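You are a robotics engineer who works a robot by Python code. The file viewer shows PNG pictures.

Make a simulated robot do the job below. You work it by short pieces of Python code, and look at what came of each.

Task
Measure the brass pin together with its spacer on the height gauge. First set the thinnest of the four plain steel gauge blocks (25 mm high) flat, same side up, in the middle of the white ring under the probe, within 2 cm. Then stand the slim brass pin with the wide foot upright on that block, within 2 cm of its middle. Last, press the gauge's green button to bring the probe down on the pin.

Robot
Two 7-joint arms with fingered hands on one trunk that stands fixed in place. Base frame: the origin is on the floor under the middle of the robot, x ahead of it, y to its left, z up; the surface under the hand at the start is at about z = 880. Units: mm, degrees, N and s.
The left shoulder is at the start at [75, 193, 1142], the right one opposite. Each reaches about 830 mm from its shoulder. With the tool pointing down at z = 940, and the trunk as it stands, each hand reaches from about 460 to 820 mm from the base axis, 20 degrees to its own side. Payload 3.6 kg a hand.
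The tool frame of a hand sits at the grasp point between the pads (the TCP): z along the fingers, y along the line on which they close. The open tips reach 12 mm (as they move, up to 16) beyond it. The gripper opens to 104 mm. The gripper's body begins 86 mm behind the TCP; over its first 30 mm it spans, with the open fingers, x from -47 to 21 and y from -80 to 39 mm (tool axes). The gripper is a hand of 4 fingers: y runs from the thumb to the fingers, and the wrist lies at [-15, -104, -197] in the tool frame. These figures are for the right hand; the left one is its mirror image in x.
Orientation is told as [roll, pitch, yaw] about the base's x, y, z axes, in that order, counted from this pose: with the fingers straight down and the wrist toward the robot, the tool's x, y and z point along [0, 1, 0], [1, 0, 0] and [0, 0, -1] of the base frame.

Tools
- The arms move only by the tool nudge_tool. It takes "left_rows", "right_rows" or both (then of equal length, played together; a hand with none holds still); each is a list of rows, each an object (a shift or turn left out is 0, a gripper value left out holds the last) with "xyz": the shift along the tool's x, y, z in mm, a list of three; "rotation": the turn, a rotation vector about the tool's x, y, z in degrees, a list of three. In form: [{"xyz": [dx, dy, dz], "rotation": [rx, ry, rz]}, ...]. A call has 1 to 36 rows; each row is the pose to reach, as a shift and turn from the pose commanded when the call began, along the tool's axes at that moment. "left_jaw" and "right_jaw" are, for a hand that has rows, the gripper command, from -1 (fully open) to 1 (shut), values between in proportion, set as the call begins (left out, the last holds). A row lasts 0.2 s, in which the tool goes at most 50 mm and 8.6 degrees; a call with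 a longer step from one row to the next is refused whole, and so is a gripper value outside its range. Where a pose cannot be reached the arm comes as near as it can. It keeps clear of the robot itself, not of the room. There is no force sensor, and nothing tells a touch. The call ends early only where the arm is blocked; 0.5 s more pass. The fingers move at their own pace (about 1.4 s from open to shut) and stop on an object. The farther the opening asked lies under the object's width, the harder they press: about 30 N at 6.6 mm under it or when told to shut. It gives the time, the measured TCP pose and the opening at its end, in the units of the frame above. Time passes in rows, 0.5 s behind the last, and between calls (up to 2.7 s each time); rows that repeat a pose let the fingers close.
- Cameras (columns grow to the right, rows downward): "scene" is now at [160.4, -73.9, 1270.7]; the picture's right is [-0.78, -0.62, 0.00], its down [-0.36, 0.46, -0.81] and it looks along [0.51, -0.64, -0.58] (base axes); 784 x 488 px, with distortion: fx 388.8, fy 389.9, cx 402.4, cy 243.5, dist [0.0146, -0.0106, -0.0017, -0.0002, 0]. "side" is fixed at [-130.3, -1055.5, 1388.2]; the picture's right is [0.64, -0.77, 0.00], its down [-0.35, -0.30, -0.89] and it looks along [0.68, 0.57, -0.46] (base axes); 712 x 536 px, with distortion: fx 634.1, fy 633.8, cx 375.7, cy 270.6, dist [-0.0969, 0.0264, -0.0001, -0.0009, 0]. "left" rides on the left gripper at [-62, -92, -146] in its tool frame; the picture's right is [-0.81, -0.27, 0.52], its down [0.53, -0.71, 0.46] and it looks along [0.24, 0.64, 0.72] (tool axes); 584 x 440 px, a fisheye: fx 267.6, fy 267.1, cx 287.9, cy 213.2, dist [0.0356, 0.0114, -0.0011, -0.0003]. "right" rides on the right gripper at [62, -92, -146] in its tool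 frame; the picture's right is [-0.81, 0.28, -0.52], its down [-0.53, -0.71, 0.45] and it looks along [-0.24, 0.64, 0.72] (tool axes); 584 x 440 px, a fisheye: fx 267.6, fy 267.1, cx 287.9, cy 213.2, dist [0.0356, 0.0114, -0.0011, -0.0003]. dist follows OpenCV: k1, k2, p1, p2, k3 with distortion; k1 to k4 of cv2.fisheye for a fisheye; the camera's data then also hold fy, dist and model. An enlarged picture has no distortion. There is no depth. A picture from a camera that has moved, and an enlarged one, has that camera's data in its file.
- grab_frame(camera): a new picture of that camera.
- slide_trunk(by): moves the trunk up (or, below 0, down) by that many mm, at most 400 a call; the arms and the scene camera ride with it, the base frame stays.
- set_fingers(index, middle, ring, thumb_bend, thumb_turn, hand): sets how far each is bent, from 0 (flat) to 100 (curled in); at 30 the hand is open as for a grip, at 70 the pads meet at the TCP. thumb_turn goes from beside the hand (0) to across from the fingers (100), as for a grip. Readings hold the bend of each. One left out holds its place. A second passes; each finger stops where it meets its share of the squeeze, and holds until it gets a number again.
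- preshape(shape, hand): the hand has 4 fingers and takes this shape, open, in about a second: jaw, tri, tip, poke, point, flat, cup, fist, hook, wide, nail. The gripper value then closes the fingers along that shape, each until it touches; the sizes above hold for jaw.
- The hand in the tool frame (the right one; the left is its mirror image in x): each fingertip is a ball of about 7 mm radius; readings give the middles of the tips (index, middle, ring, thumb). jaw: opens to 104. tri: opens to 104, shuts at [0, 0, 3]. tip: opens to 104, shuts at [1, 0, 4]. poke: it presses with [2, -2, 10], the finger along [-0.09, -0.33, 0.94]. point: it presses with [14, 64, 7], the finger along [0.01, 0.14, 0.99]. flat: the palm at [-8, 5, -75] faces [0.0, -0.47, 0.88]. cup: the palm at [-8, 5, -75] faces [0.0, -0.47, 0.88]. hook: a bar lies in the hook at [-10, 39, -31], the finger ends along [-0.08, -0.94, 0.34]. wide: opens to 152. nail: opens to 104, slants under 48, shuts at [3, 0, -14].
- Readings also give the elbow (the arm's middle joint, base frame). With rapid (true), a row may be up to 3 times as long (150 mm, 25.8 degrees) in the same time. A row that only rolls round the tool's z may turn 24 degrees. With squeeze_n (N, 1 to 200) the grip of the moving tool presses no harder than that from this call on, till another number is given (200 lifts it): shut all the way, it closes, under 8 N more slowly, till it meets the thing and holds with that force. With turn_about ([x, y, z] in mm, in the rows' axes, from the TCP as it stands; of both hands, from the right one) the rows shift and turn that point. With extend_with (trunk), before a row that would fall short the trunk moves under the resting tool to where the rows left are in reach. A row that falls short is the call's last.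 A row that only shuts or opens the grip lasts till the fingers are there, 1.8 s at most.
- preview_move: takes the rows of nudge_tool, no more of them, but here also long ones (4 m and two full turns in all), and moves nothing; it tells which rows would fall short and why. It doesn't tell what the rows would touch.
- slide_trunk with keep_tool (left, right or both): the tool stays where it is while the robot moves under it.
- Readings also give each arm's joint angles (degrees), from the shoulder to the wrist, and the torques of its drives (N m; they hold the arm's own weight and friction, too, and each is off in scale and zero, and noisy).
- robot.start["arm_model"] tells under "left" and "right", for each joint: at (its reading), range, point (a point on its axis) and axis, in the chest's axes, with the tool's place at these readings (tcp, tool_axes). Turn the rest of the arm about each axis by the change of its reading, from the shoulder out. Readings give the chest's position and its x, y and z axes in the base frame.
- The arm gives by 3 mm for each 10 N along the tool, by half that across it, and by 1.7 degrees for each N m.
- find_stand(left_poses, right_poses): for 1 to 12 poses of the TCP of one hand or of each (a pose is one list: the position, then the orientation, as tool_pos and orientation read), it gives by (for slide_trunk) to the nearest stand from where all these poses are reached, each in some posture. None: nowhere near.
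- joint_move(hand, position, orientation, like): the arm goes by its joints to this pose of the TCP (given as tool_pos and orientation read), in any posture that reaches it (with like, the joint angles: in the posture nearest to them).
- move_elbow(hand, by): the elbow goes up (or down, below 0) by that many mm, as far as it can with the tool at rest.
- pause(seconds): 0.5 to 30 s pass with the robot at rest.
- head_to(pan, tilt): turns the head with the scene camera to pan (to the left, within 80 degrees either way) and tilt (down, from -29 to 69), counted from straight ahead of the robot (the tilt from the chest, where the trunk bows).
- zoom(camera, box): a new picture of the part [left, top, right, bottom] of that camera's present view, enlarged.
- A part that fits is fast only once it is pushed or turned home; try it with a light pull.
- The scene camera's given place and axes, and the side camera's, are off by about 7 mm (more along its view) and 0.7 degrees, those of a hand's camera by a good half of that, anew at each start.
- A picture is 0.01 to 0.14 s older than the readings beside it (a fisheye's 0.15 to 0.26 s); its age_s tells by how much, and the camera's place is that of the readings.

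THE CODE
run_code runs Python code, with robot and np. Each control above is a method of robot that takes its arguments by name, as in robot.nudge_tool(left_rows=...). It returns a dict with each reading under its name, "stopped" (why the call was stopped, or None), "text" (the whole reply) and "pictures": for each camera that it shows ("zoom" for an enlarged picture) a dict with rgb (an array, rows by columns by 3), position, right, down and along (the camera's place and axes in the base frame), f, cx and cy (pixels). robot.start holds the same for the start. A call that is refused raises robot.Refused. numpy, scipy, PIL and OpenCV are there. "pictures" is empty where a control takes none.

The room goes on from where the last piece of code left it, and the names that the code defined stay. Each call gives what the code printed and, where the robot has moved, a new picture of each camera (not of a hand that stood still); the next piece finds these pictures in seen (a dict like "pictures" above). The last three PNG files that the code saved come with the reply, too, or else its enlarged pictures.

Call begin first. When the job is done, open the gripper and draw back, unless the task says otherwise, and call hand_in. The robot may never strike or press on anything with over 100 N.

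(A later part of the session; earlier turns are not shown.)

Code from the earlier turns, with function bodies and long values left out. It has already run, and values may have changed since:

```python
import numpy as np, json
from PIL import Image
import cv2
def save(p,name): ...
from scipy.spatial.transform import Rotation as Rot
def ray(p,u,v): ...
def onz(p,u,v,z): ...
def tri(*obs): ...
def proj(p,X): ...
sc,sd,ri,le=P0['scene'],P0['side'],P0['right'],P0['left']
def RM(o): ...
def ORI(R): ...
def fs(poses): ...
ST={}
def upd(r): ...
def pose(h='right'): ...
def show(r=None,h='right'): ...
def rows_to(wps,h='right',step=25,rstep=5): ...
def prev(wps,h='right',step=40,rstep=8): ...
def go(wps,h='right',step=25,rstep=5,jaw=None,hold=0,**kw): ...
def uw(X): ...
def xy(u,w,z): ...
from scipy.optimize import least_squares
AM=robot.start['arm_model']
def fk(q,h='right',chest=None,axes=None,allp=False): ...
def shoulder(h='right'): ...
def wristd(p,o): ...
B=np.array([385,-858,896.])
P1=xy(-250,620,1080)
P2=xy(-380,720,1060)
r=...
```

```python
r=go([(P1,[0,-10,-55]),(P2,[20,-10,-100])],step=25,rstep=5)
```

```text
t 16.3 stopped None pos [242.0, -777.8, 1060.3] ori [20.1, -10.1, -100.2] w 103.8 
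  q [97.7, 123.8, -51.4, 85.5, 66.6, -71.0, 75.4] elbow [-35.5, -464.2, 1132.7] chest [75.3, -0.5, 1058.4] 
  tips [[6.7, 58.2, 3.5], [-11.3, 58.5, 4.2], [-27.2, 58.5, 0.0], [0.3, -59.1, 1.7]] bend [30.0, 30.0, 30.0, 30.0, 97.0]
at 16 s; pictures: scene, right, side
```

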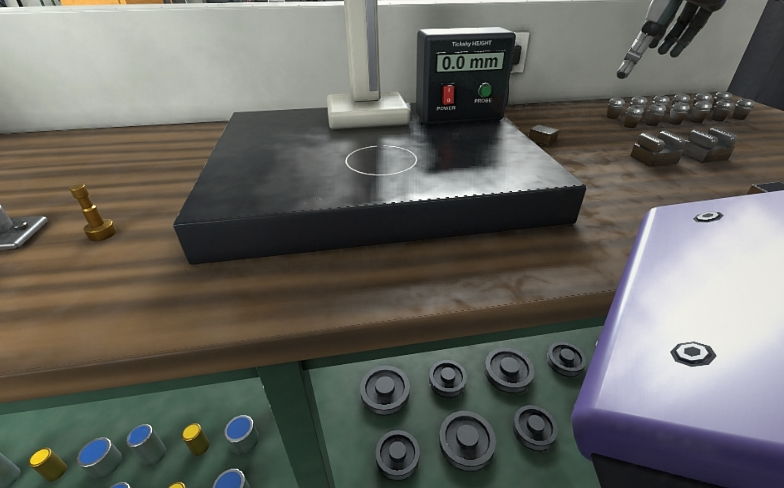

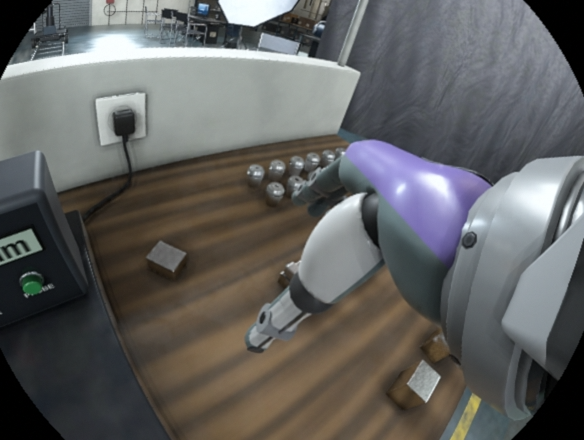

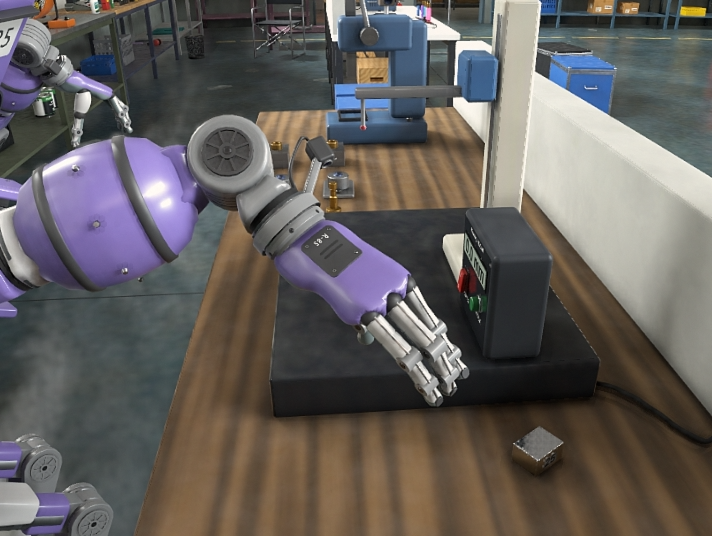

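```python
H1=seen['right']
z1=robot.zoom(camera='right',box=[370,320,480,430])['pictures']['zoom']
z2=robot.zoom(camera='right',box=[130,225,205,300])['pictures']['zoom']
print(uw(onz(H1,405,400,880)),uw(onz(H1,432,358,880)))
```

```text
[-493.3498996   535.46548949  880.        ] [-582.83745036  535.17182125  880.        ]
at 16 s; pictures: 052_zoom.png, 053_zoom.png
```

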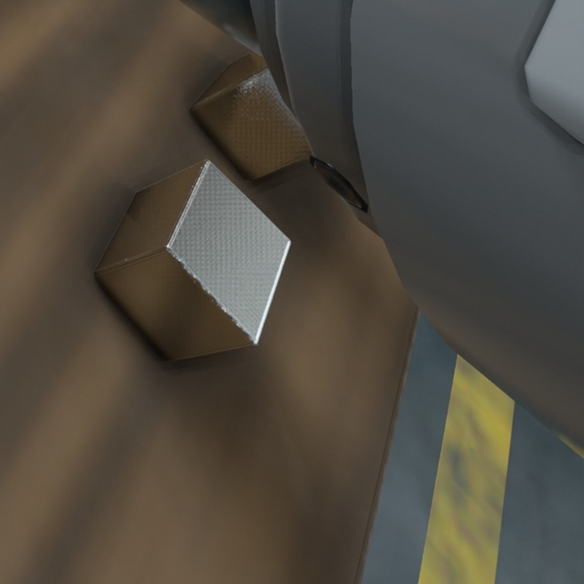

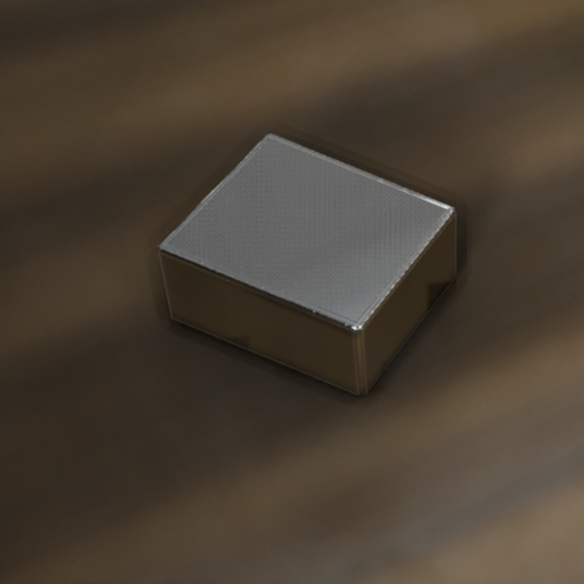

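```python
top2=[(270,134),(455,207),(359,328),(160,249)]
T=np.array([onz(z2,*uv,905) for uv in top2]); print(T.round(1), T.mean(0)); print(np.linalg.norm(T-np.roll(T,1,0),axis=1))
for uv in [(362,396),(170,318),(456,277)]: print(onz(z2,*uv,880).round(1))
# taller block: height from a vertical edge
b=onz(z1,96,272,880); o,d=ray(z1,168,247); t=np.dot(b[:2]-o[:2],d[:2])/np.dot(d[:2],d[:2]); print('other block height',(o+t*d)[2]-880)
for sh in ('tip','tri'):
    r=upd(robot.preshape(shape=sh,hand='right')); show()
    for j in (0.0,0.35,0.7,-1):
        rr=upd(robot.nudge_tool(right_rows=[{'xyz':[0,0,0]}]*3,right_jaw=j)); print(sh,j,ST['right_gripper_width'],ST['right_fingertips'],ST['right_bend'])
```

```text
[[ 392.4 -890.9  905. ]
 [ 349.9 -882.3  905. ]
 [ 356.7 -849.   905. ]
 [ 399.1 -857.5  905. ]] [ 374.50116227 -869.93032941  905.        ]
[34.02104036 43.43246263 33.96763005 43.25788208]
[ 357.1 -849.2  880. ]
[ 400.2 -858.2  880. ]
[ 349.6 -882.2  880. ]
other block height 47.50313261665087
t 17.2 stopped None pos [241.9, -777.5, 1060.3] ori [19.9, -10.3, -100.2] w 97.7 
  q [97.7, 123.9, -51.4, 85.7, 66.5, -71.0, 75.5] elbow [-37.6, -463.5, 1135.5] chest [75.3, -0.6, 1058.4] 
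  tips [[-0.4, 57.8, 2.0], [-8.7, -4.3, -42.8], [-24.9, -6.8, -51.6], [0.3, -59.1, 1.7]] bend [31.0, 90.0, 93.0, 30.0, 97.0]
tip 0.0 51.8 [[-0.4, 33.1, 4.4], [-9.8, -3.6, -47.3], [-25.0, -7.5, -56.3], [-0.4, -34.3, 3.3]] [50.0, 93.0, 95.0, 49.0, 100.0]
tip 0.35 34.0 [[-0.9, 24.2, 4.4], [-9.8, -3.6, -47.3], [-25.1, -6.2, -54.6], [-0.7, -24.2, 2.7]] [57.0, 93.0, 95.0, 57.0, 100.0]
tip 0.7 16.7 [[0.4, 14.5, 4.6], [-9.8, -3.6, -47.3], [-25.1, -6.2, -54.6], [0.3, -15.6, 3.2]] [64.0, 93.0, 95.0, 64.0, 100.0]
tip -1 92.1 [[-0.3, 59.1, 2.2], [-9.8, -3.6, -47.3], [-25.1, -6.2, -54.6], [0.5, -58.9, 1.7]] [31.0, 93.0, 95.0, 33.0, 98.0]
t 28.6 stopped None pos [241.9, -777.6, 1060.3] ori [20.0, -10.3, -100.1] w 97.1 
  q [97.7, 123.8, -51.4, 85.7, 66.5, -71.0, 75.5] elbow [-37.6, -463.5, 1135.5] chest [75.3, -0.6, 1058.4] 
  tips [[8.0, 57.3, 3.1], [-8.9, 54.7, 4.4], [-25.1, -6.2, -54.6], [0.5, -58.9, 1.7]] bend [30.0, 33.0, 95.0, 33.0, 97.0]
tri 0.0 51.4 [[9.0, 33.1, 3.9], [-9.2, 32.8, 3.7], [-25.1, -6.2, -54.6], [-0.1, -33.9, 3.6]] [50.0, 50.0, 95.0, 50.0, 100.0]
tri 0.35 31.9 [[8.9, 23.7, 4.1], [-9.5, 23.5, 4.0], [-25.1, -6.2, -54.6], [0.1, -25.2, 3.3]] [57.0, 57.0, 95.0, 57.0, 100.0]
tri 0.7 13.0 [[8.3, 14.6, 4.4], [-9.2, 14.8, 4.0], [-25.1, -6.2, -54.6], [0.1, -14.6, 3.1]] [64.0, 64.0, 95.0, 66.0, 100.0]
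tri -1 103.7 [[9.1, 58.9, 2.5], [-8.5, 58.7, 4.4], [-25.1, -6.2, -54.6], [-0.4, -60.3, 2.3]] [30.0, 30.0, 95.0, 30.0, 98.0]
at 35 s; pictures: scene, side
```

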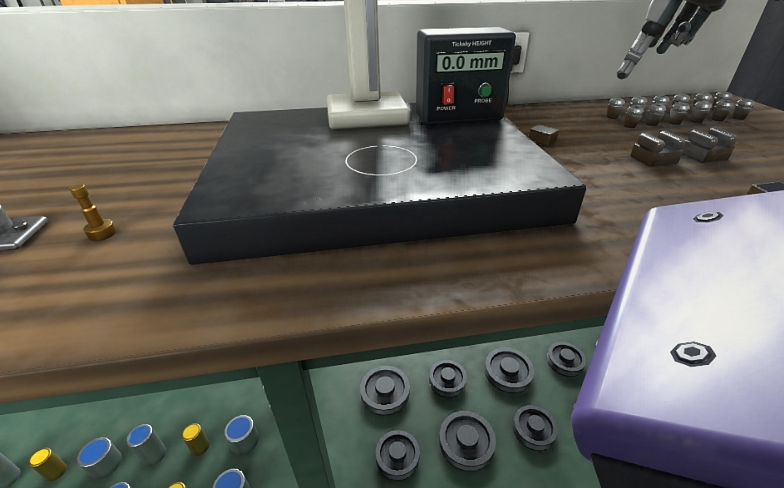

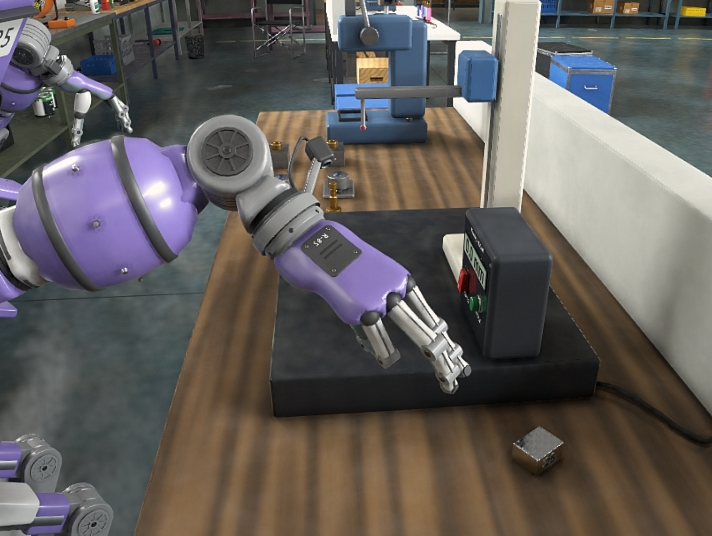

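```python
VIEWS={}
def snap(name,cam,pt,half=40,h=None):
    g=robot.grab_frame(camera=cam)['pictures'][cam]
    u,v=proj(g,pt)[0]; H,W=g['rgb'].shape[:2]
    ar=W/H if cam in('scene','side') else 1
    box=[max(0,u-half*ar),max(0,v-half),min(W,u+half*ar),min(H,v+half)]
    z=robot.zoom(camera=cam,box=[int(round(b)) for b in box])['pictures']['zoom']
    z=dict(z); z['cam']=cam; z['full']=g; z['tool']=pose('right'); z['st']=dict(ST)
    VIEWS[name]=z; return z
z2=dict(z2); z2['cam']='right'; z2['full']=H1; VIEWS['b1']=z2
Bc=np.array([378,-866,895.])
r=go([([300,-830,1000],[30,0,-101.4])],jaw=-0.55)
snap('b2','right',Bc,45)
r=go([([375,-866,985],[30,0,-101.4])])
snap('b3','right',Bc,45)
```

```text
t 36.6 stopped None pos [298.2, -831.6, 998.4] ori [29.8, 0.3, -101.3] w 81.1 
  q [100.4, 109.4, -55.4, 63.5, 72.8, -61.5, 71.2] elbow [24.4, -497.1, 1096.9] chest [75.3, -0.4, 1058.4] 
  tips [[7.8, 45.9, 4.6], [-8.3, 46.1, 4.3], [-25.1, -6.2, -54.6], [0.3, -44.5, 3.2]] bend [40.0, 40.0, 95.0, 37.0, 99.0]
t 38.0 stopped None pos [377.0, -862.4, 984.2] ori [30.2, 0.4, -101.5] w 81.0 
  q [109.9, 81.0, -25.7, 34.6, 37.6, -67.6, 54.5] elbow [153.7, -499.0, 1055.8] chest [75.0, -0.7, 1058.5] 
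  tips [[9.6, 47.3, 3.9], [-9.1, 46.9, 3.2], [-25.1, -6.2, -54.6], [-1.3, -47.8, 3.1]] bend [39.0, 39.0, 95.0, 38.0, 99.0]
at 38 s; pictures: scene, right, side, 067_zoom.png, 070_zoom.png
```

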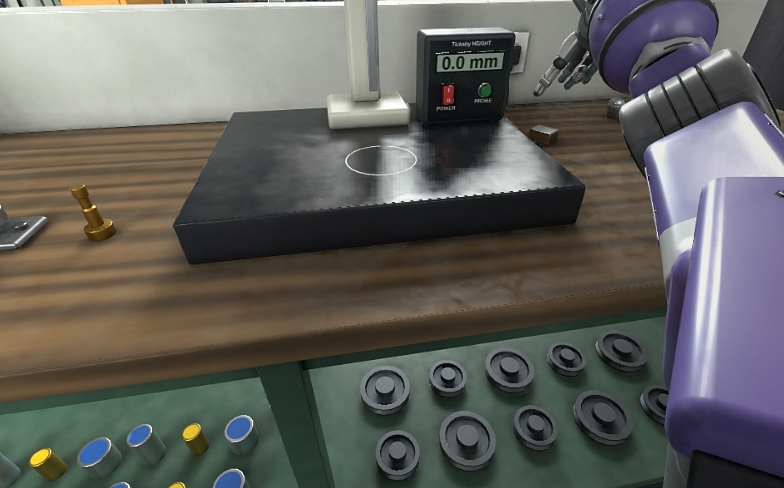

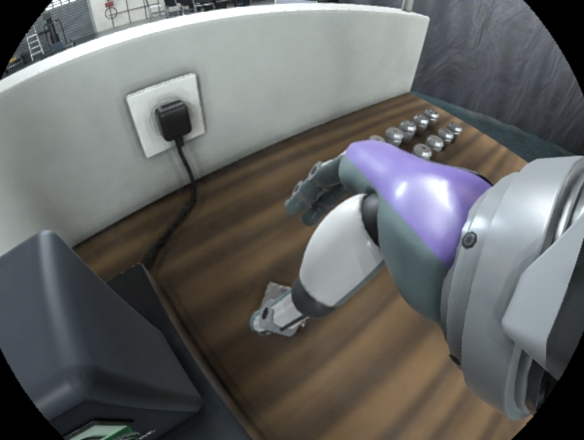

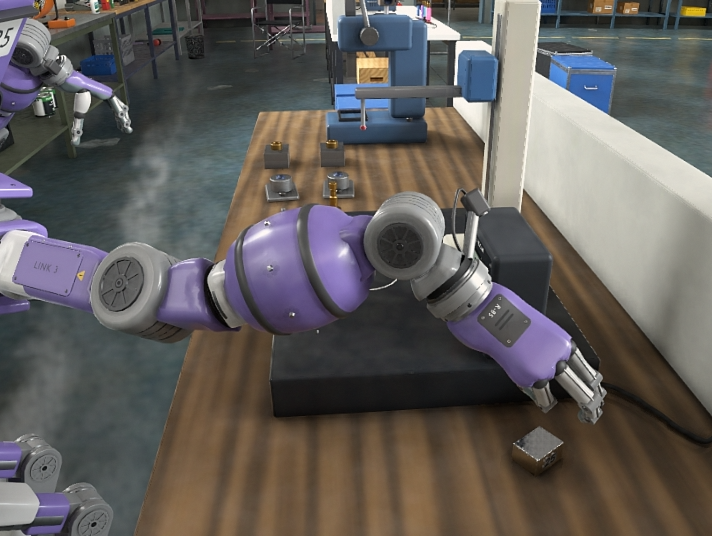

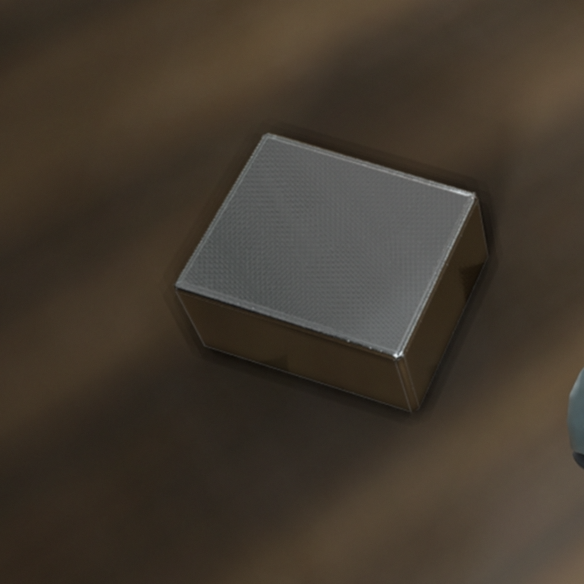

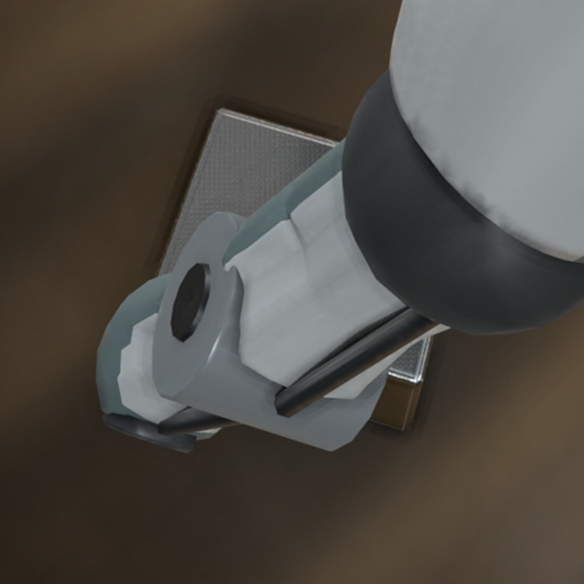

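```python
b1,b2,b3=VIEWS['b1'],VIEWS['b2'],VIEWS['b3']
c1=[(270,134),(455,207),(359,328),(160,249)]
c2=[(266,133),(477,194),(400,357),(175,286)]
print('A',tri((b1,*c1[0]),(b2,*c2[0]),(b3,219,108)))
print('C',tri((b1,*c1[2]),(b2,*c2[2]),(b3,419,381)))
for i in range(4): print(tri((b1,*c1[i]),(b2,*c2[i])))
for z in (900,905,910):
    T=np.array([onz(b2,*uv,z) for uv in c2]); print(z,T.mean(0).round(1),np.linalg.norm(T-np.roll(T,1,0),axis=1).round(1), np.array([onz(b1,*uv,z) for uv in c1]).mean(0).round(1))
def tips(h='right'):
    p,R=pose(h); return p+np.array(ST[h+'_fingertips'])@R.T
def mark(z,pts,name,rad=None):
    im=np.ascontiguousarray(z['rgb'].copy())
    for X in pts:
        u,v=proj(z,X)[0]
        if not(-500<u<1500 and -500<v<1500): continue
        cv2.drawMarker(im,(int(round(u)),int(round(v))),(255,0,0),cv2.MARKER_CROSS,8,1)
        if rad:
            rr=rad*z['f']/np.dot(np.array(X)-z['position'],z['along']); cv2.circle(im,(int(round(u)),int(round(v))),int(round(rr)),(255,255,0),1)
    Image.fromarray(im).save(name)
print(tips())
mark(snap('s1','side',[378,-866,950],60),tips(),'a.png',7)
mark(snap('c1','scene',[378,-866,950],50),tips(),'b.png',7)
mark(snap('h1','right',pose()[0],110),tips(),'c.png',7)
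```

```text
A (array([ 392.1, -888.1,  906.6]), [1.3, 0.9, 0.7])
C (array([ 356.3, -846.5,  906.6]), [1.3, 1.2, 0.7])
(array([ 385.9, -878.3,  921.4]), [0.3, 0.3])
(array([ 345.8, -870.3,  921.1]), [0.3, 0.3])
(array([ 352.5, -839.6,  919.8]), [0.2, 0.2])
(array([ 393.5, -848.8,  918.4]), [0.2, 0.2])
900 [ 375.7 -869.6  900. ] [34.4 44.8 34.6 44.7] [ 376.3 -873.4  900. ]
905 [ 374.2 -867.   905. ] [33.7 43.9 34.  43.8] [ 374.5 -869.9  905. ]
910 [ 372.7 -864.5  910. ] [33.1 43.  33.3 43. ] [ 372.7 -866.4  910. ]
[[ 377.62096389 -910.80456446  985.32807061]
 [ 361.5304311  -907.06001965  976.52959696]
 [ 330.01662259 -846.76050216 1018.80604505]
 [ 386.96124997 -815.62482341  981.20060765]]
at 38 s; pictures: a.png, b.png, c.png
```

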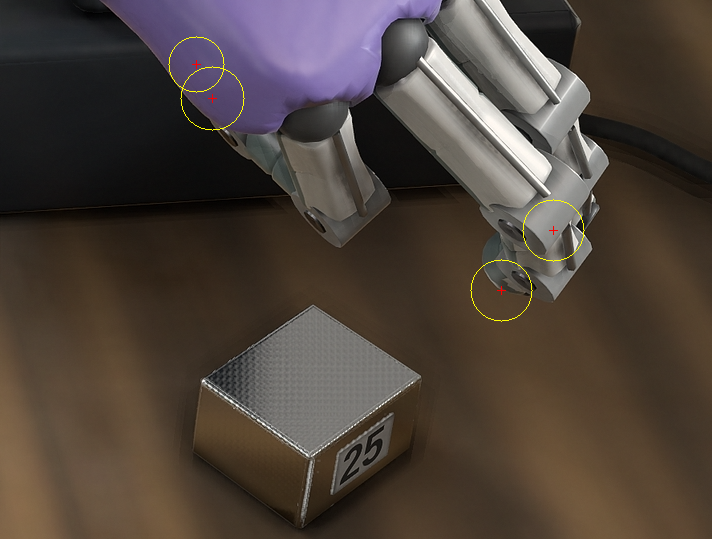

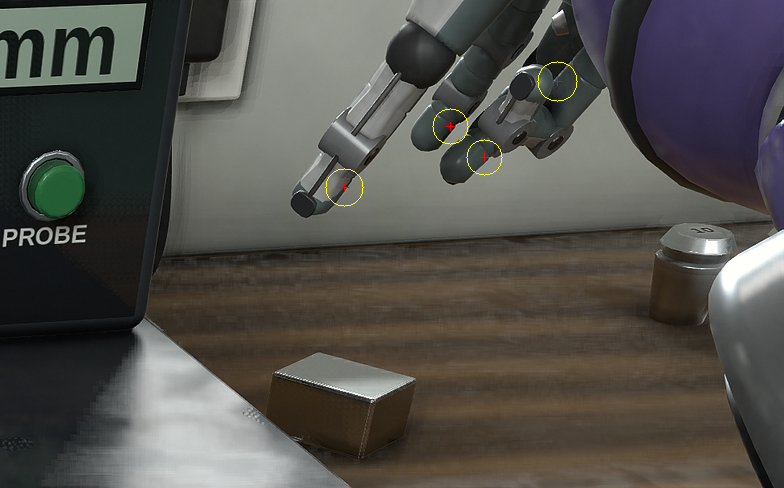

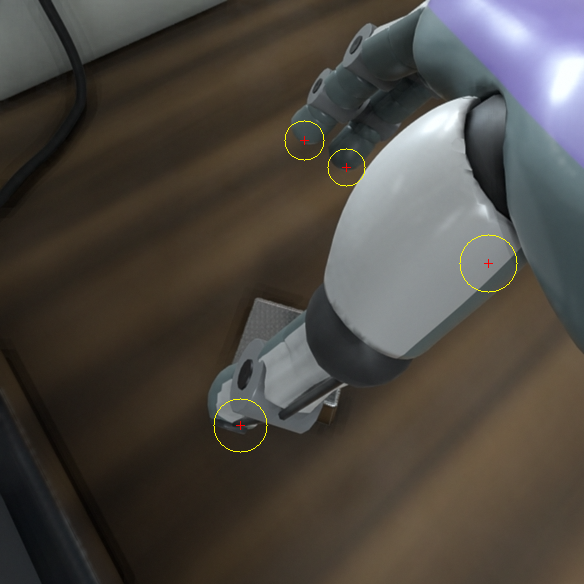

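```python
def camR(g): return np.stack([g['right'],g['down'],g['along']],1)
CAL={'right':np.zeros(6),'scene':np.zeros(6),'side':np.zeros(6),'left':np.zeros(6)}
def cray(z,u,v,cal=None):
    cal=CAL if cal is None else cal
    o,d=ray(z,u,v); c=cal[z['cam']]; R=camR(z.get('full',z))
    return o+R@c[:3], R@Rot.from_rotvec(np.radians(c[3:])).apply(R.T@d)
def conz(z,u,v,h):
    o,d=cray(z,u,v); return o+d*(h-o[2])/d[2]
def cproj(z,X):
    c=CAL[z['cam']]; R=camR(z.get('full',z)); X=np.atleast_2d(np.array(X,float))
    loc=(X-z['position'])@R-c[:3]; loc=Rot.from_rotvec(np.radians(c[3:])).inv().apply(loc)
    return proj(z,loc@R.T+z['position'])
def ctri(*obs):
    A=np.zeros((3,3));b=np.zeros(3);RR=[]
    for p,u,v in obs:
        o,d=cray(p,u,v);M=np.eye(3)-np.outer(d,d);A+=M;b+=M@o;RR.append((o,M))
    X=np.linalg.solve(A,b)
    return X.round(1),[round(float(np.linalg.norm(M@(X-o))),1) for o,M in RR]
def tag(p,cam): p=dict(p); p['cam']=cam; return p
OBS=[]  # (view,u,v,key or xyz,sigma mm)
s1,cc1,h1=VIEWS['s1'],VIEWS['c1'],VIEWS['h1']; tp=tips()
for z,cs in ((b1,c1),(b2,c2),(s1,[(421,376),(312,456),(201,380),(313,305)]),(cc1,[(320,352),(416,378),(373,403),(273,374)])):
    for k,uv in zip('ABCD',cs): OBS.append((z,*uv,k,0.8))
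OBS+=[(b3,219,108,'A',.8),(b3,419,381,'C',.8),(s1,302,529,'b',.8),(b2,413,413,'c',.8),(cc1,361,459,'c',.8)]
OBS+=[(cc1,430,135,tp[0],1.3),(cc1,457,167,tp[1],1.3),(cc1,313,199,tp[3],1.3),(s1,510,260,tp[1],2),(h1,310,127,tp[0],1.5),(h1,348,150,tp[1],1.5),(h1,233,402,tp[3],1.5)]
sc,sd,ri,le=tag(sc,'scene'),tag(sd,'side'),tag(ri,'right'),tag(le,'left')
OBS+=[(sc,395,216.5,'ring',2),(sd,365,273.5,'ring',2),(sc,218,280,'FL',2),(sd,286,214,'FL',2),(ri,171,117,'FL',2),(sc,577,252,'FR',2),(sd,271,378,'FR',2),
      (sc,493,150,'green',2),(sd,474,302,'green',3),(ri,421,329,'green',3),(tag(H1,'right'),32,285,'green',2),(sc,138,240,'pintop',2),(sd,333.5,183,'pintop',2),(ri,209,70,'pintop',2),(sc,393,67,'probe',1.5),(sd,363.5,127,'probe',1.5)]
def blockpts(b):
    x,y,z0,a,L,W=b; e=np.array([np.cos(np.radians(a)),np.sin(np.radians(a)),0]); n=np.array([-e[1],e[0],0]); c=np.array([x,y,z0])
    d={}
    for k,(s,t) in zip('ABCD',[(1,-1),(-1,-1),(-1,1),(1,1)]):
        d[k.lower()]=c+s*L/2*e+t*W/2*n; d[k]=d[k.lower()]+[0,0,25]
    return d
PTS={}
def BA(verbose=True):
    global BLK
    keys=sorted({o[3] for o in OBS if isinstance(o[3],str) and len(o[3])>1})
    cams=['right','scene','side','left']
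    pre=[(o,)+ray(o[0],o[1],o[2])+(camR(o[0].get('full',o[0])),) for o in OBS]
    x0=np.concatenate([np.concatenate([CAL[c] for c in cams]),[376,-866,880,-11.4,44,34]]+[PTS[k] if k in PTS else ctri(*[(o[0],o[1],o[2]) for o in OBS if isinstance(o[3],str) and o[3]==k])[0] for k in keys])
    def res(x,raw=False):
        cal={c:x[6*i:6*i+6] for i,c in enumerate(cams)}; P=blockpts(x[24:30]); P.update({k:x[30+3*i:33+3*i] for i,k in enumerate(keys)})
        RC={c:Rot.from_rotvec(np.radians(cal[c][3:])).as_matrix() for c in cams}
        out=[]
        for ob,o,d,R in pre:
            c=ob[0]['cam']; oo=o+R@cal[c][:3]; dd=R@RC[c]@R.T@d
            X=P[ob[3]] if isinstance(ob[3],str) else ob[3]; e=(X-oo)-dd*np.dot(X-oo,dd)
            out.append(e if raw else e/ob[4])
        if raw: return out
        for c in cams:
            s=.55 if c in('right','left') else 1
            out.append(cal[c]/(s*np.array([5,5,8,.5,.5,.5])))
        return np.concatenate(out)
    s=least_squares(res,x0); x=s.x
    for i,c in enumerate(cams): CAL[c]=x[6*i:6*i+6]
    BLK=x[24:30]
    for i,k in enumerate(keys): PTS[k]=x[30+3*i:33+3*i]
    sd_=np.sqrt(np.diag(np.linalg.pinv(s.jac.T@s.jac)))
    if verbose:
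        print({c:CAL[c].round(2).tolist() for c in cams}); print('block',BLK.round(1),'+-',sd_[24:30].round(1))
        for i,k in enumerate(keys): print(k,PTS[k].round(1),uw(PTS[k]).round(1),'+-',sd_[30+3*i:33+3*i].round(1))
        print([round(float(np.linalg.norm(e)),1) for e in res(x,True)])
BA()
```

```text
{'right': [0.47, 3.97, -4.41, -0.13, -0.35, -0.28], 'scene': [6.33, -2.51, 6.78, 0.24, 0.39, 0.03], 'side': [-1.11, 0.51, -0.95, -0.51, -0.13, 0.02], 'left': [-0.0, 0.0, -0.0, 0.0, 0.0, -0.0]}
block [ 375.  -861.1  879.5  -11.1   43.4   34.1] +- [0.7 1.  1.  0.5 0.4 0.5]
FL [ 583.7 -239.1  937.2] [243.7 581.8 937.2] +- [3.8 2.3 3.6]
FR [ 237.8 -587.   938.9] [-246.9  583.2  938.9] +- [2.  2.7 2.4]
green [ 449.  -724.   995.4] [-194.5  829.4  995.4] +- [1.9 2.  2.1]
pintop [ 740.1 -212.1  946.7] [373.4 673.3 946.7] +- [5.4 2.7 3.8]
probe [ 502.3 -501.5 1161.9] [6.0000e-01 7.0980e+02 1.1619e+03] +- [2.4 2.4 1.9]
ring [ 501.7 -502.1  938.2] [-3.000e-01  7.098e+02  9.382e+02] +- [2.6 2.3 2.6]
[0.5, 0.5, 0.7, 0.7, 0.7, 0.8, 0.8, 0.4, 0.2, 0.1, 0.5, 0.5, 0.5, 0.5, 1.0, 0.9, 0.4, 0.5, 0.8, 0.9, 1.2, 2.0, 0.5, 1.6, 0.3, 1.5, 1.9, 2.6, 0.2, 0.2, 0.1, 0.6, 0.5, 0.1, 0.1, 1.0, 1.5, 0.9, 0.8, 0.6, 0.8, 1.3, 0.4, 0.4]
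at 38 s; pictures: none, as the robot has not moved
```

```python
def cmark(z,pts,name,rad=None,pts2=()):
    im=np.ascontiguousarray(z['rgb'].copy())
    for col,PP,rd in (((255,0,0),pts,rad),((0,255,0),pts2,None)):
      for X in PP:
        u,v=cproj(z,X)[0]
        if not(-500<u<1500 and -500<v<1500): continue
        cv2.drawMarker(im,(int(round(u)),int(round(v))),col,cv2.MARKER_CROSS,8,1)
        if rd:
            rr=rd*z['f']/np.dot(np.array(X)-z['position'],z['along']); cv2.circle(im,(int(round(u)),int(round(v))),int(round(rr)),(255,255,0),1)
    Image.fromarray(im).save(name)
OG=[30,-2,-101.1]
r=go([([373,-860.7,925],OG)],step=12,hold=1)
bp=list(blockpts(BLK).values())
cmark(snap('s2','side',[375,-861,920],60),tips(),'a.png',7,bp)
cmark(snap('c2','scene',[375,-861,920],50),tips(),'b.png',7,bp)
cmark(snap('h2','right',pose()[0],110),tips(),'c.png',7,bp)
```

```text
t 39.3 stopped None pos [372.2, -864.8, 925.7] ori [30.2, -2.4, -101.0] w 81.0 
  q [77.1, 94.0, -39.2, 46.2, 68.9, -49.7, 71.7] elbow [105.0, -505.3, 1062.9] chest [75.2, -0.6, 1058.4] 
  tips [[9.6, 47.3, 3.9], [-9.1, 46.9, 3.2], [-25.1, -6.2, -54.6], [-1.3, -47.8, 3.1]] bend [39.0, 39.0, 95.0, 38.0, 99.0]
at 39 s; pictures: scene, right, side, a.png, b.png, c.png
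```

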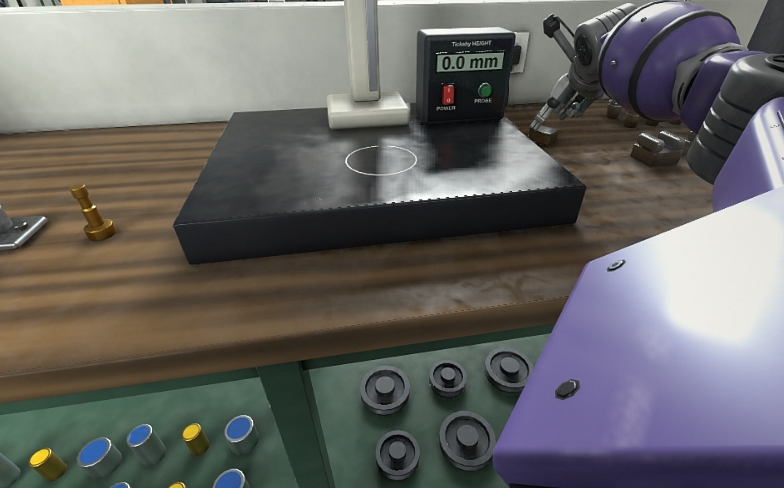

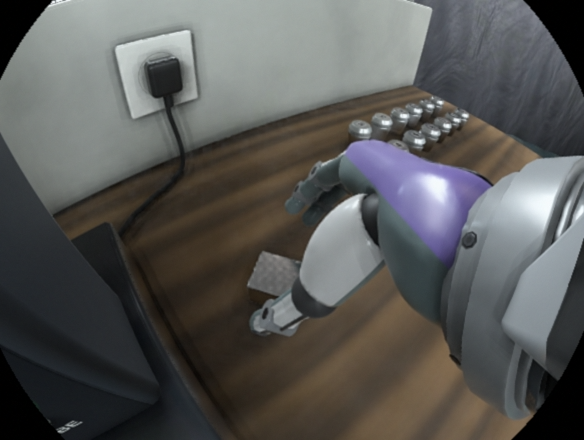

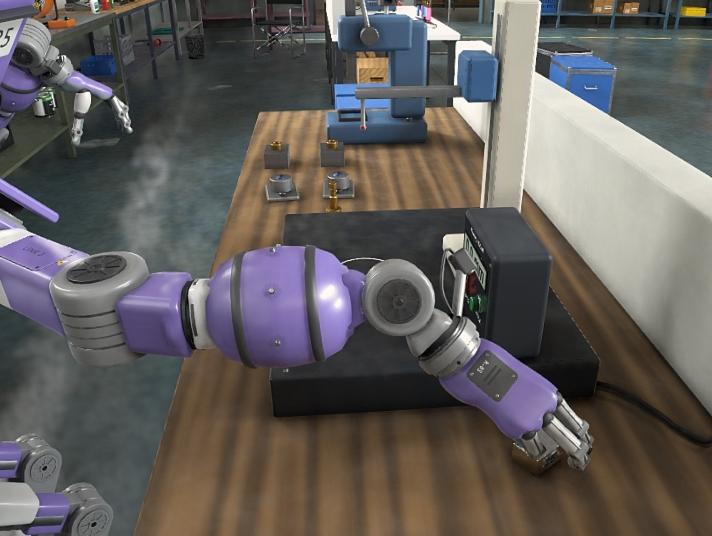

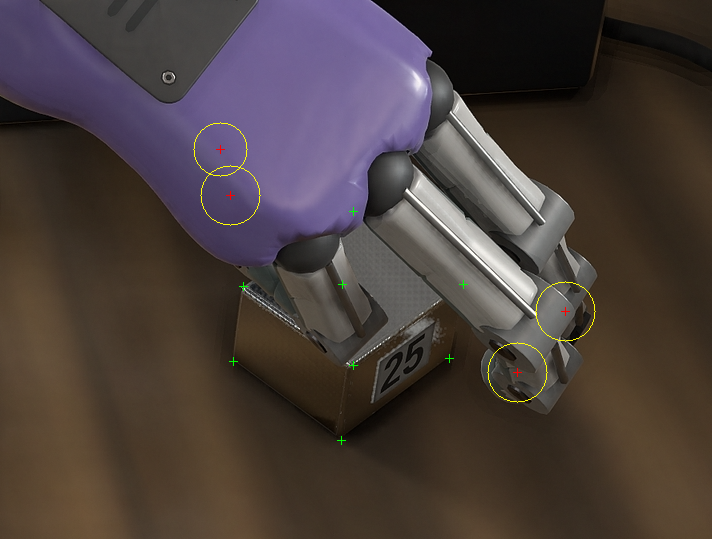

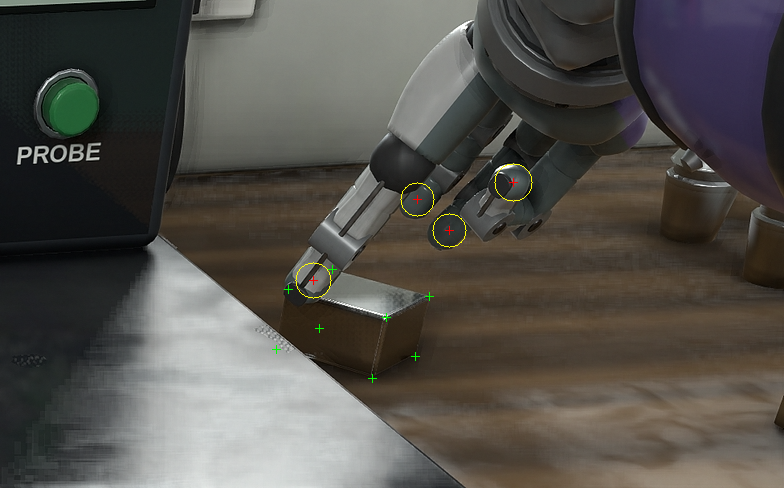

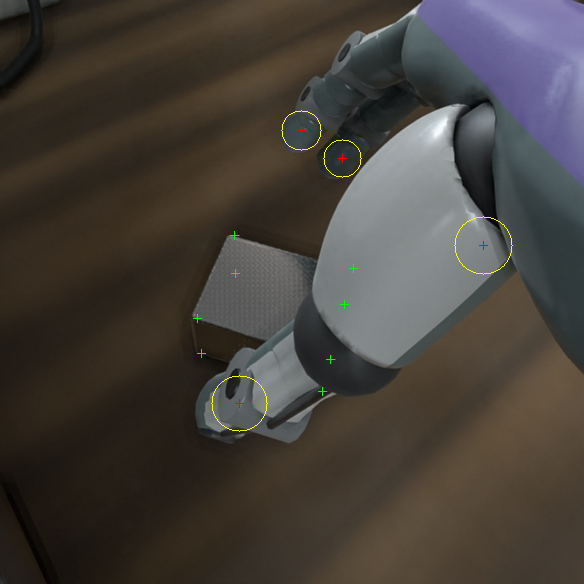

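```python
r=go([([373,-860.7,912],OG)],step=7,hold=1)
r=go([([373,-860.7,897.5],OG)],step=5,hold=1)
print(tips())
cmark(snap('s2','side',[375,-861,900],60),tips(),'a.png',7,bp)
cmark(snap('c2','scene',[375,-861,900],50),tips(),'b.png',7,bp)
cmark(snap('h2','right',pose()[0],110),tips(),'c.png',7,bp)
```

```text
t 40.3 stopped None pos [372.6, -858.7, 913.3] ori [29.9, -1.9, -100.9] w 81.0 
  q [75.5, 95.2, -42.8, 48.3, 71.3, -47.7, 74.5] elbow [103.2, -504.7, 1067.2] chest [75.3, -0.6, 1058.4] 
  tips [[9.6, 47.3, 3.9], [-9.1, 46.9, 3.2], [-25.1, -6.2, -54.6], [-1.3, -47.8, 3.1]] bend [39.0, 39.0, 95.0, 38.0, 99.0]
t 41.6 stopped None pos [373.8, -860.4, 897.8] ori [29.8, -2.0, -101.4] w 81.0 
  q [74.5, 94.3, -44.4, 47.4, 71.7, -45.6, 75.9] elbow [105.3, -504.2, 1060.5] chest [75.3, -0.6, 1058.4] 
  tips [[9.6, 47.3, 3.9], [-9.1, 46.9, 3.2], [-25.1, -6.2, -54.6], [-1.3, -47.8, 3.1]] bend [39.0, 39.0, 95.0, 38.0, 99.0]
[[ 374.53222497 -908.72083518  900.83656623]
 [ 358.30323406 -905.34993194  892.14192044]
 [ 327.31487313 -843.46330932  932.46830669]
 [ 383.6236378  -813.76725284  892.79769729]]
at 42 s; pictures: scene, right, side, a.png, b.png, c.png
```

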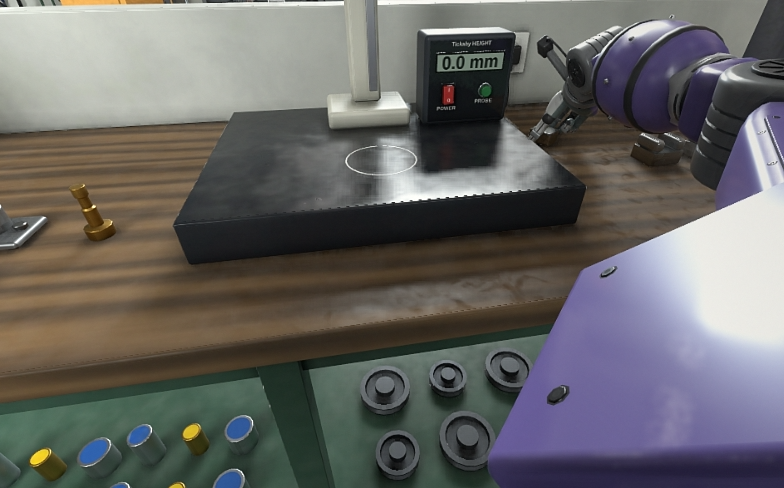

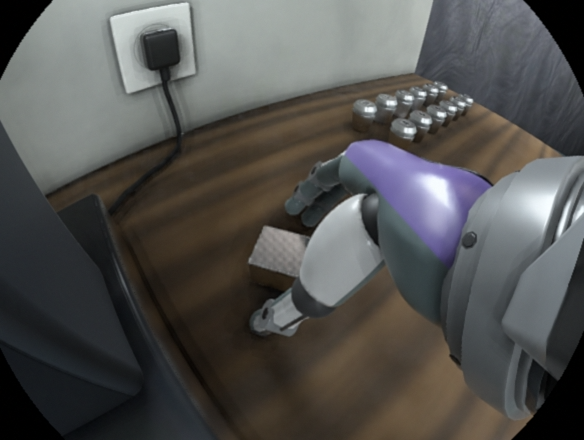

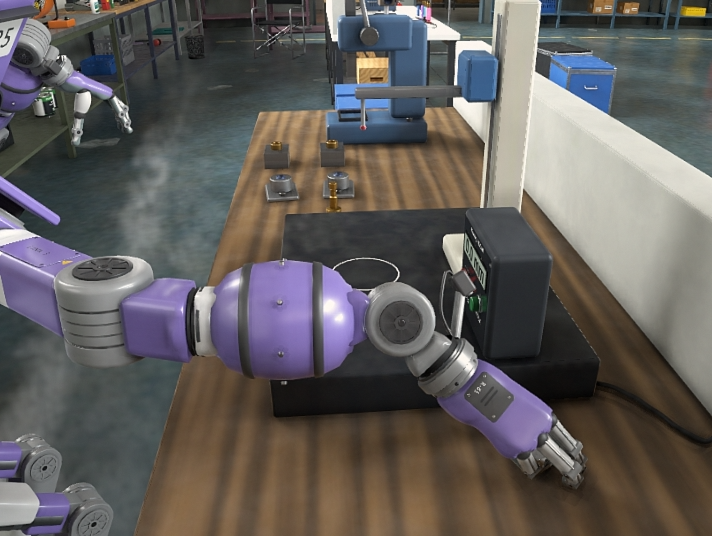

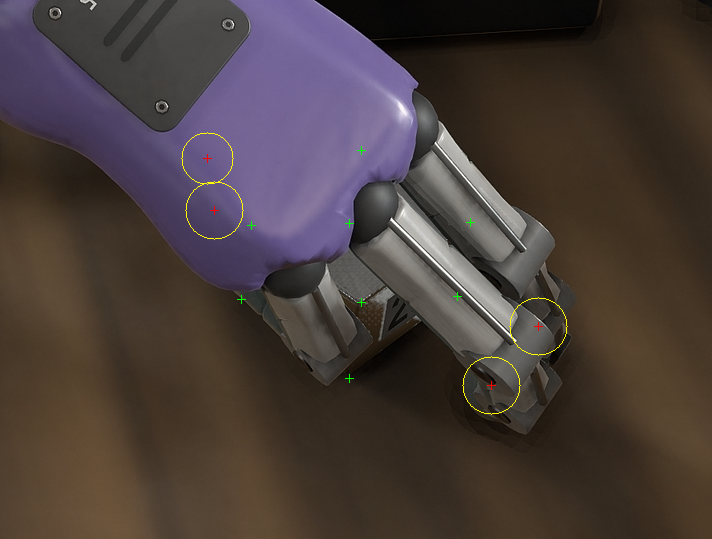

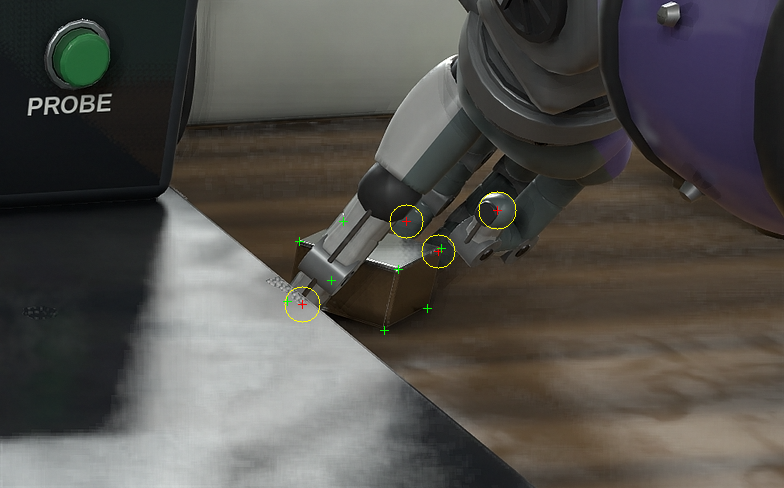

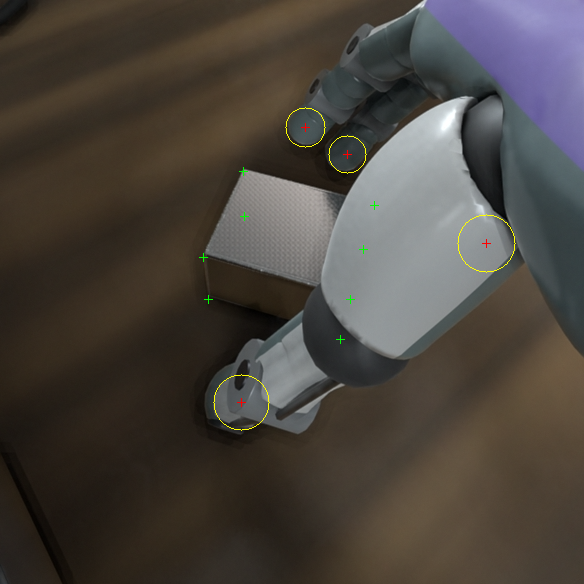

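```python
def stay(n=3,h='right',jaw=None,**kw):
    a={h+'_rows':[{'xyz':[0,0,0]}]*n}
    if jaw is not None: a[h+'_jaw']=jaw
    r=upd(robot.nudge_tool(**a,**kw)); show(h=h); return r
r=go([([373.3,-860.7,897.0],OG)],jaw=0.05,hold=3)
r=stay(6,jaw=1,squeeze_n=25)
print(tips())
GP=pose()
cmark(snap('s2','side',[375,-861,900],60),tips(),'a.png',7,bp)
cmark(snap('c2','scene',[375,-861,900],50),tips(),'b.png',7,bp)
cmark(snap('h2','right',pose()[0],80),tips(),'c.png',7,bp)
```

```text
t 42.9 stopped None pos [372.7, -860.4, 897.3] ori [29.8, -2.1, -101.0] w 48.8 
  q [74.5, 94.4, -44.6, 47.1, 72.7, -45.2, 74.8] elbow [105.3, -504.2, 1060.5] chest [75.3, -0.6, 1058.4] 
  tips [[9.0, 31.3, 4.3], [-8.2, 30.9, 3.2], [-24.4, -6.1, -55.5], [0.2, -32.0, 2.4]] bend [51.0, 52.0, 95.0, 52.0, 100.0]
t 45.0 stopped None pos [373.0, -860.3, 897.1] ori [29.9, -2.1, -101.0] w 27.3 
  q [74.5, 94.4, -44.6, 47.1, 72.7, -45.2, 74.8] elbow [105.3, -504.2, 1060.5] chest [75.4, -0.6, 1058.4] 
  tips [[7.7, 21.3, 4.4], [-9.1, 20.9, 3.3], [-25.8, -5.5, -64.3], [-0.1, -23.2, 3.1]] bend [59.0, 60.0, 100.0, 58.0, 100.0]
[[ 377.64417844 -882.8859332   897.90450477]
 [ 362.83401528 -879.87693904  890.47382368]
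 [ 320.92968974 -842.97866889  939.75013808]
 [ 378.8364804  -837.91832197  893.5144756 ]]
at 45 s; pictures: scene, right, side, a.png, b.png, c.png
```

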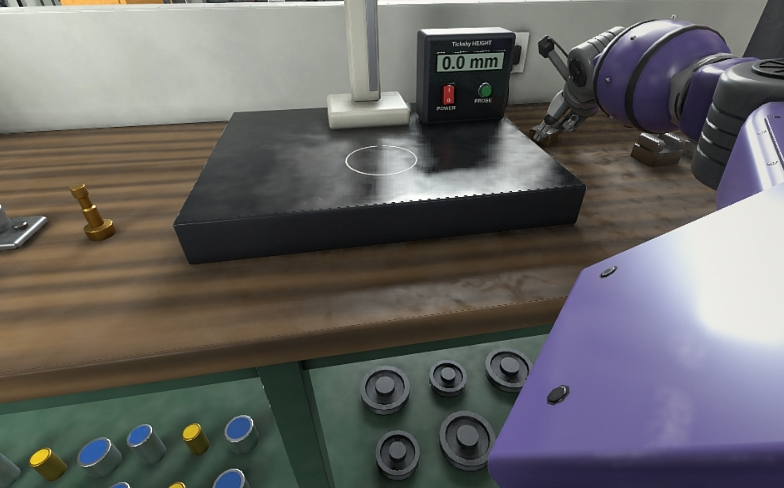

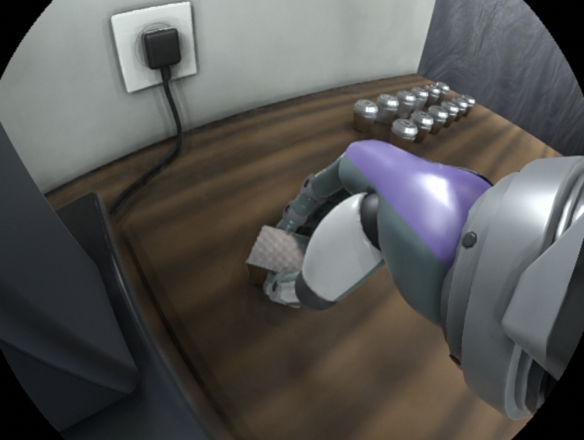

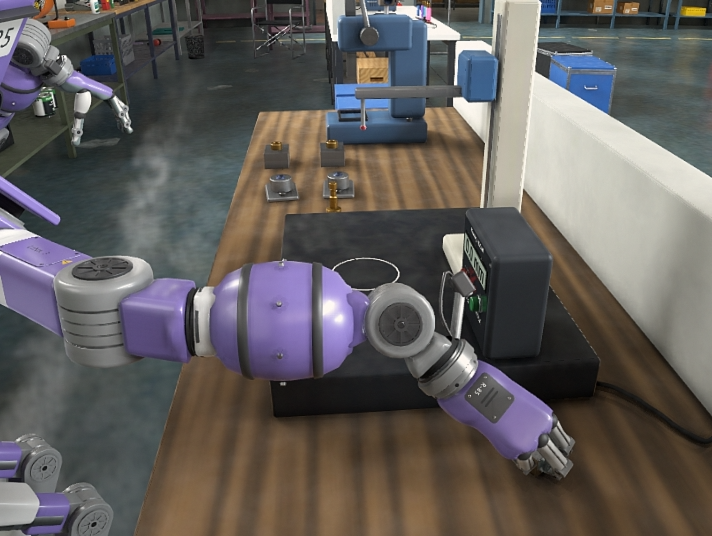

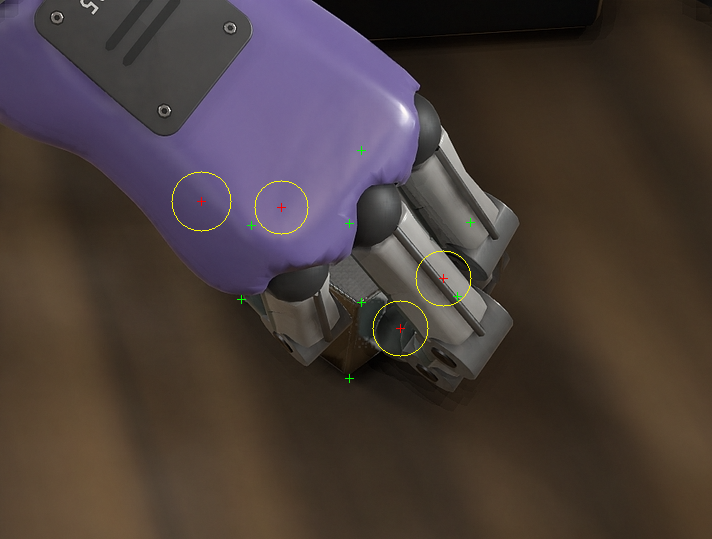

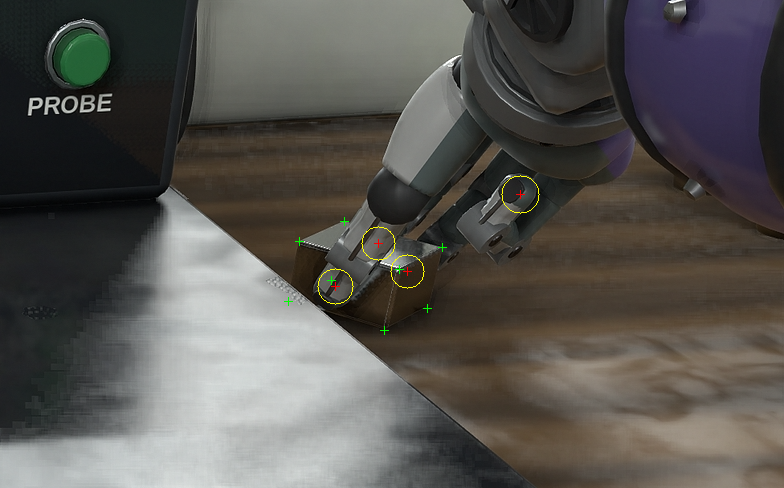

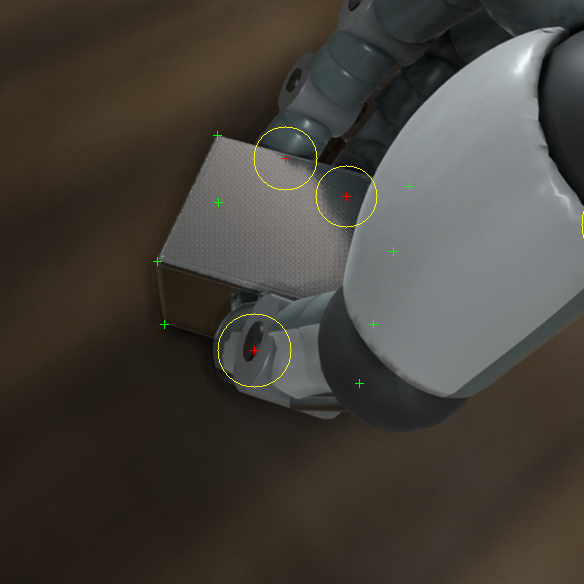

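```python
BT=[GP[1].T@(p-GP[0]) for p in bp]   # block corners in the tool frame
def held():
    p,R=pose(); return [p+R@b for b in BT]
r=go([([373,-860.3,914],OG)],step=5,hold=1)
cmark(snap('s2','side',pose()[0],60),tips(),'a.png',7,held())
cmark(snap('c2','scene',pose()[0],50),tips(),'b.png',7,held())
cmark(snap('h2','right',pose()[0],80),tips(),'c.png',7,held())
```

```text
t 46.1 stopped None pos [372.6, -861.0, 913.0] ori [29.8, -2.1, -101.0] w 27.4 
  q [75.5, 94.6, -41.8, 47.2, 71.1, -47.9, 73.4] elbow [104.1, -508.6, 1063.4] chest [75.4, -0.8, 1058.4] 
  tips [[7.7, 21.3, 4.4], [-9.1, 20.9, 3.3], [-25.4, -4.8, -66.7], [-1.7, -23.0, 3.0]] bend [59.0, 60.0, 100.0, 58.0, 100.0]
at 46 s; pictures: scene, right, side, a.png, b.png, c.png
```

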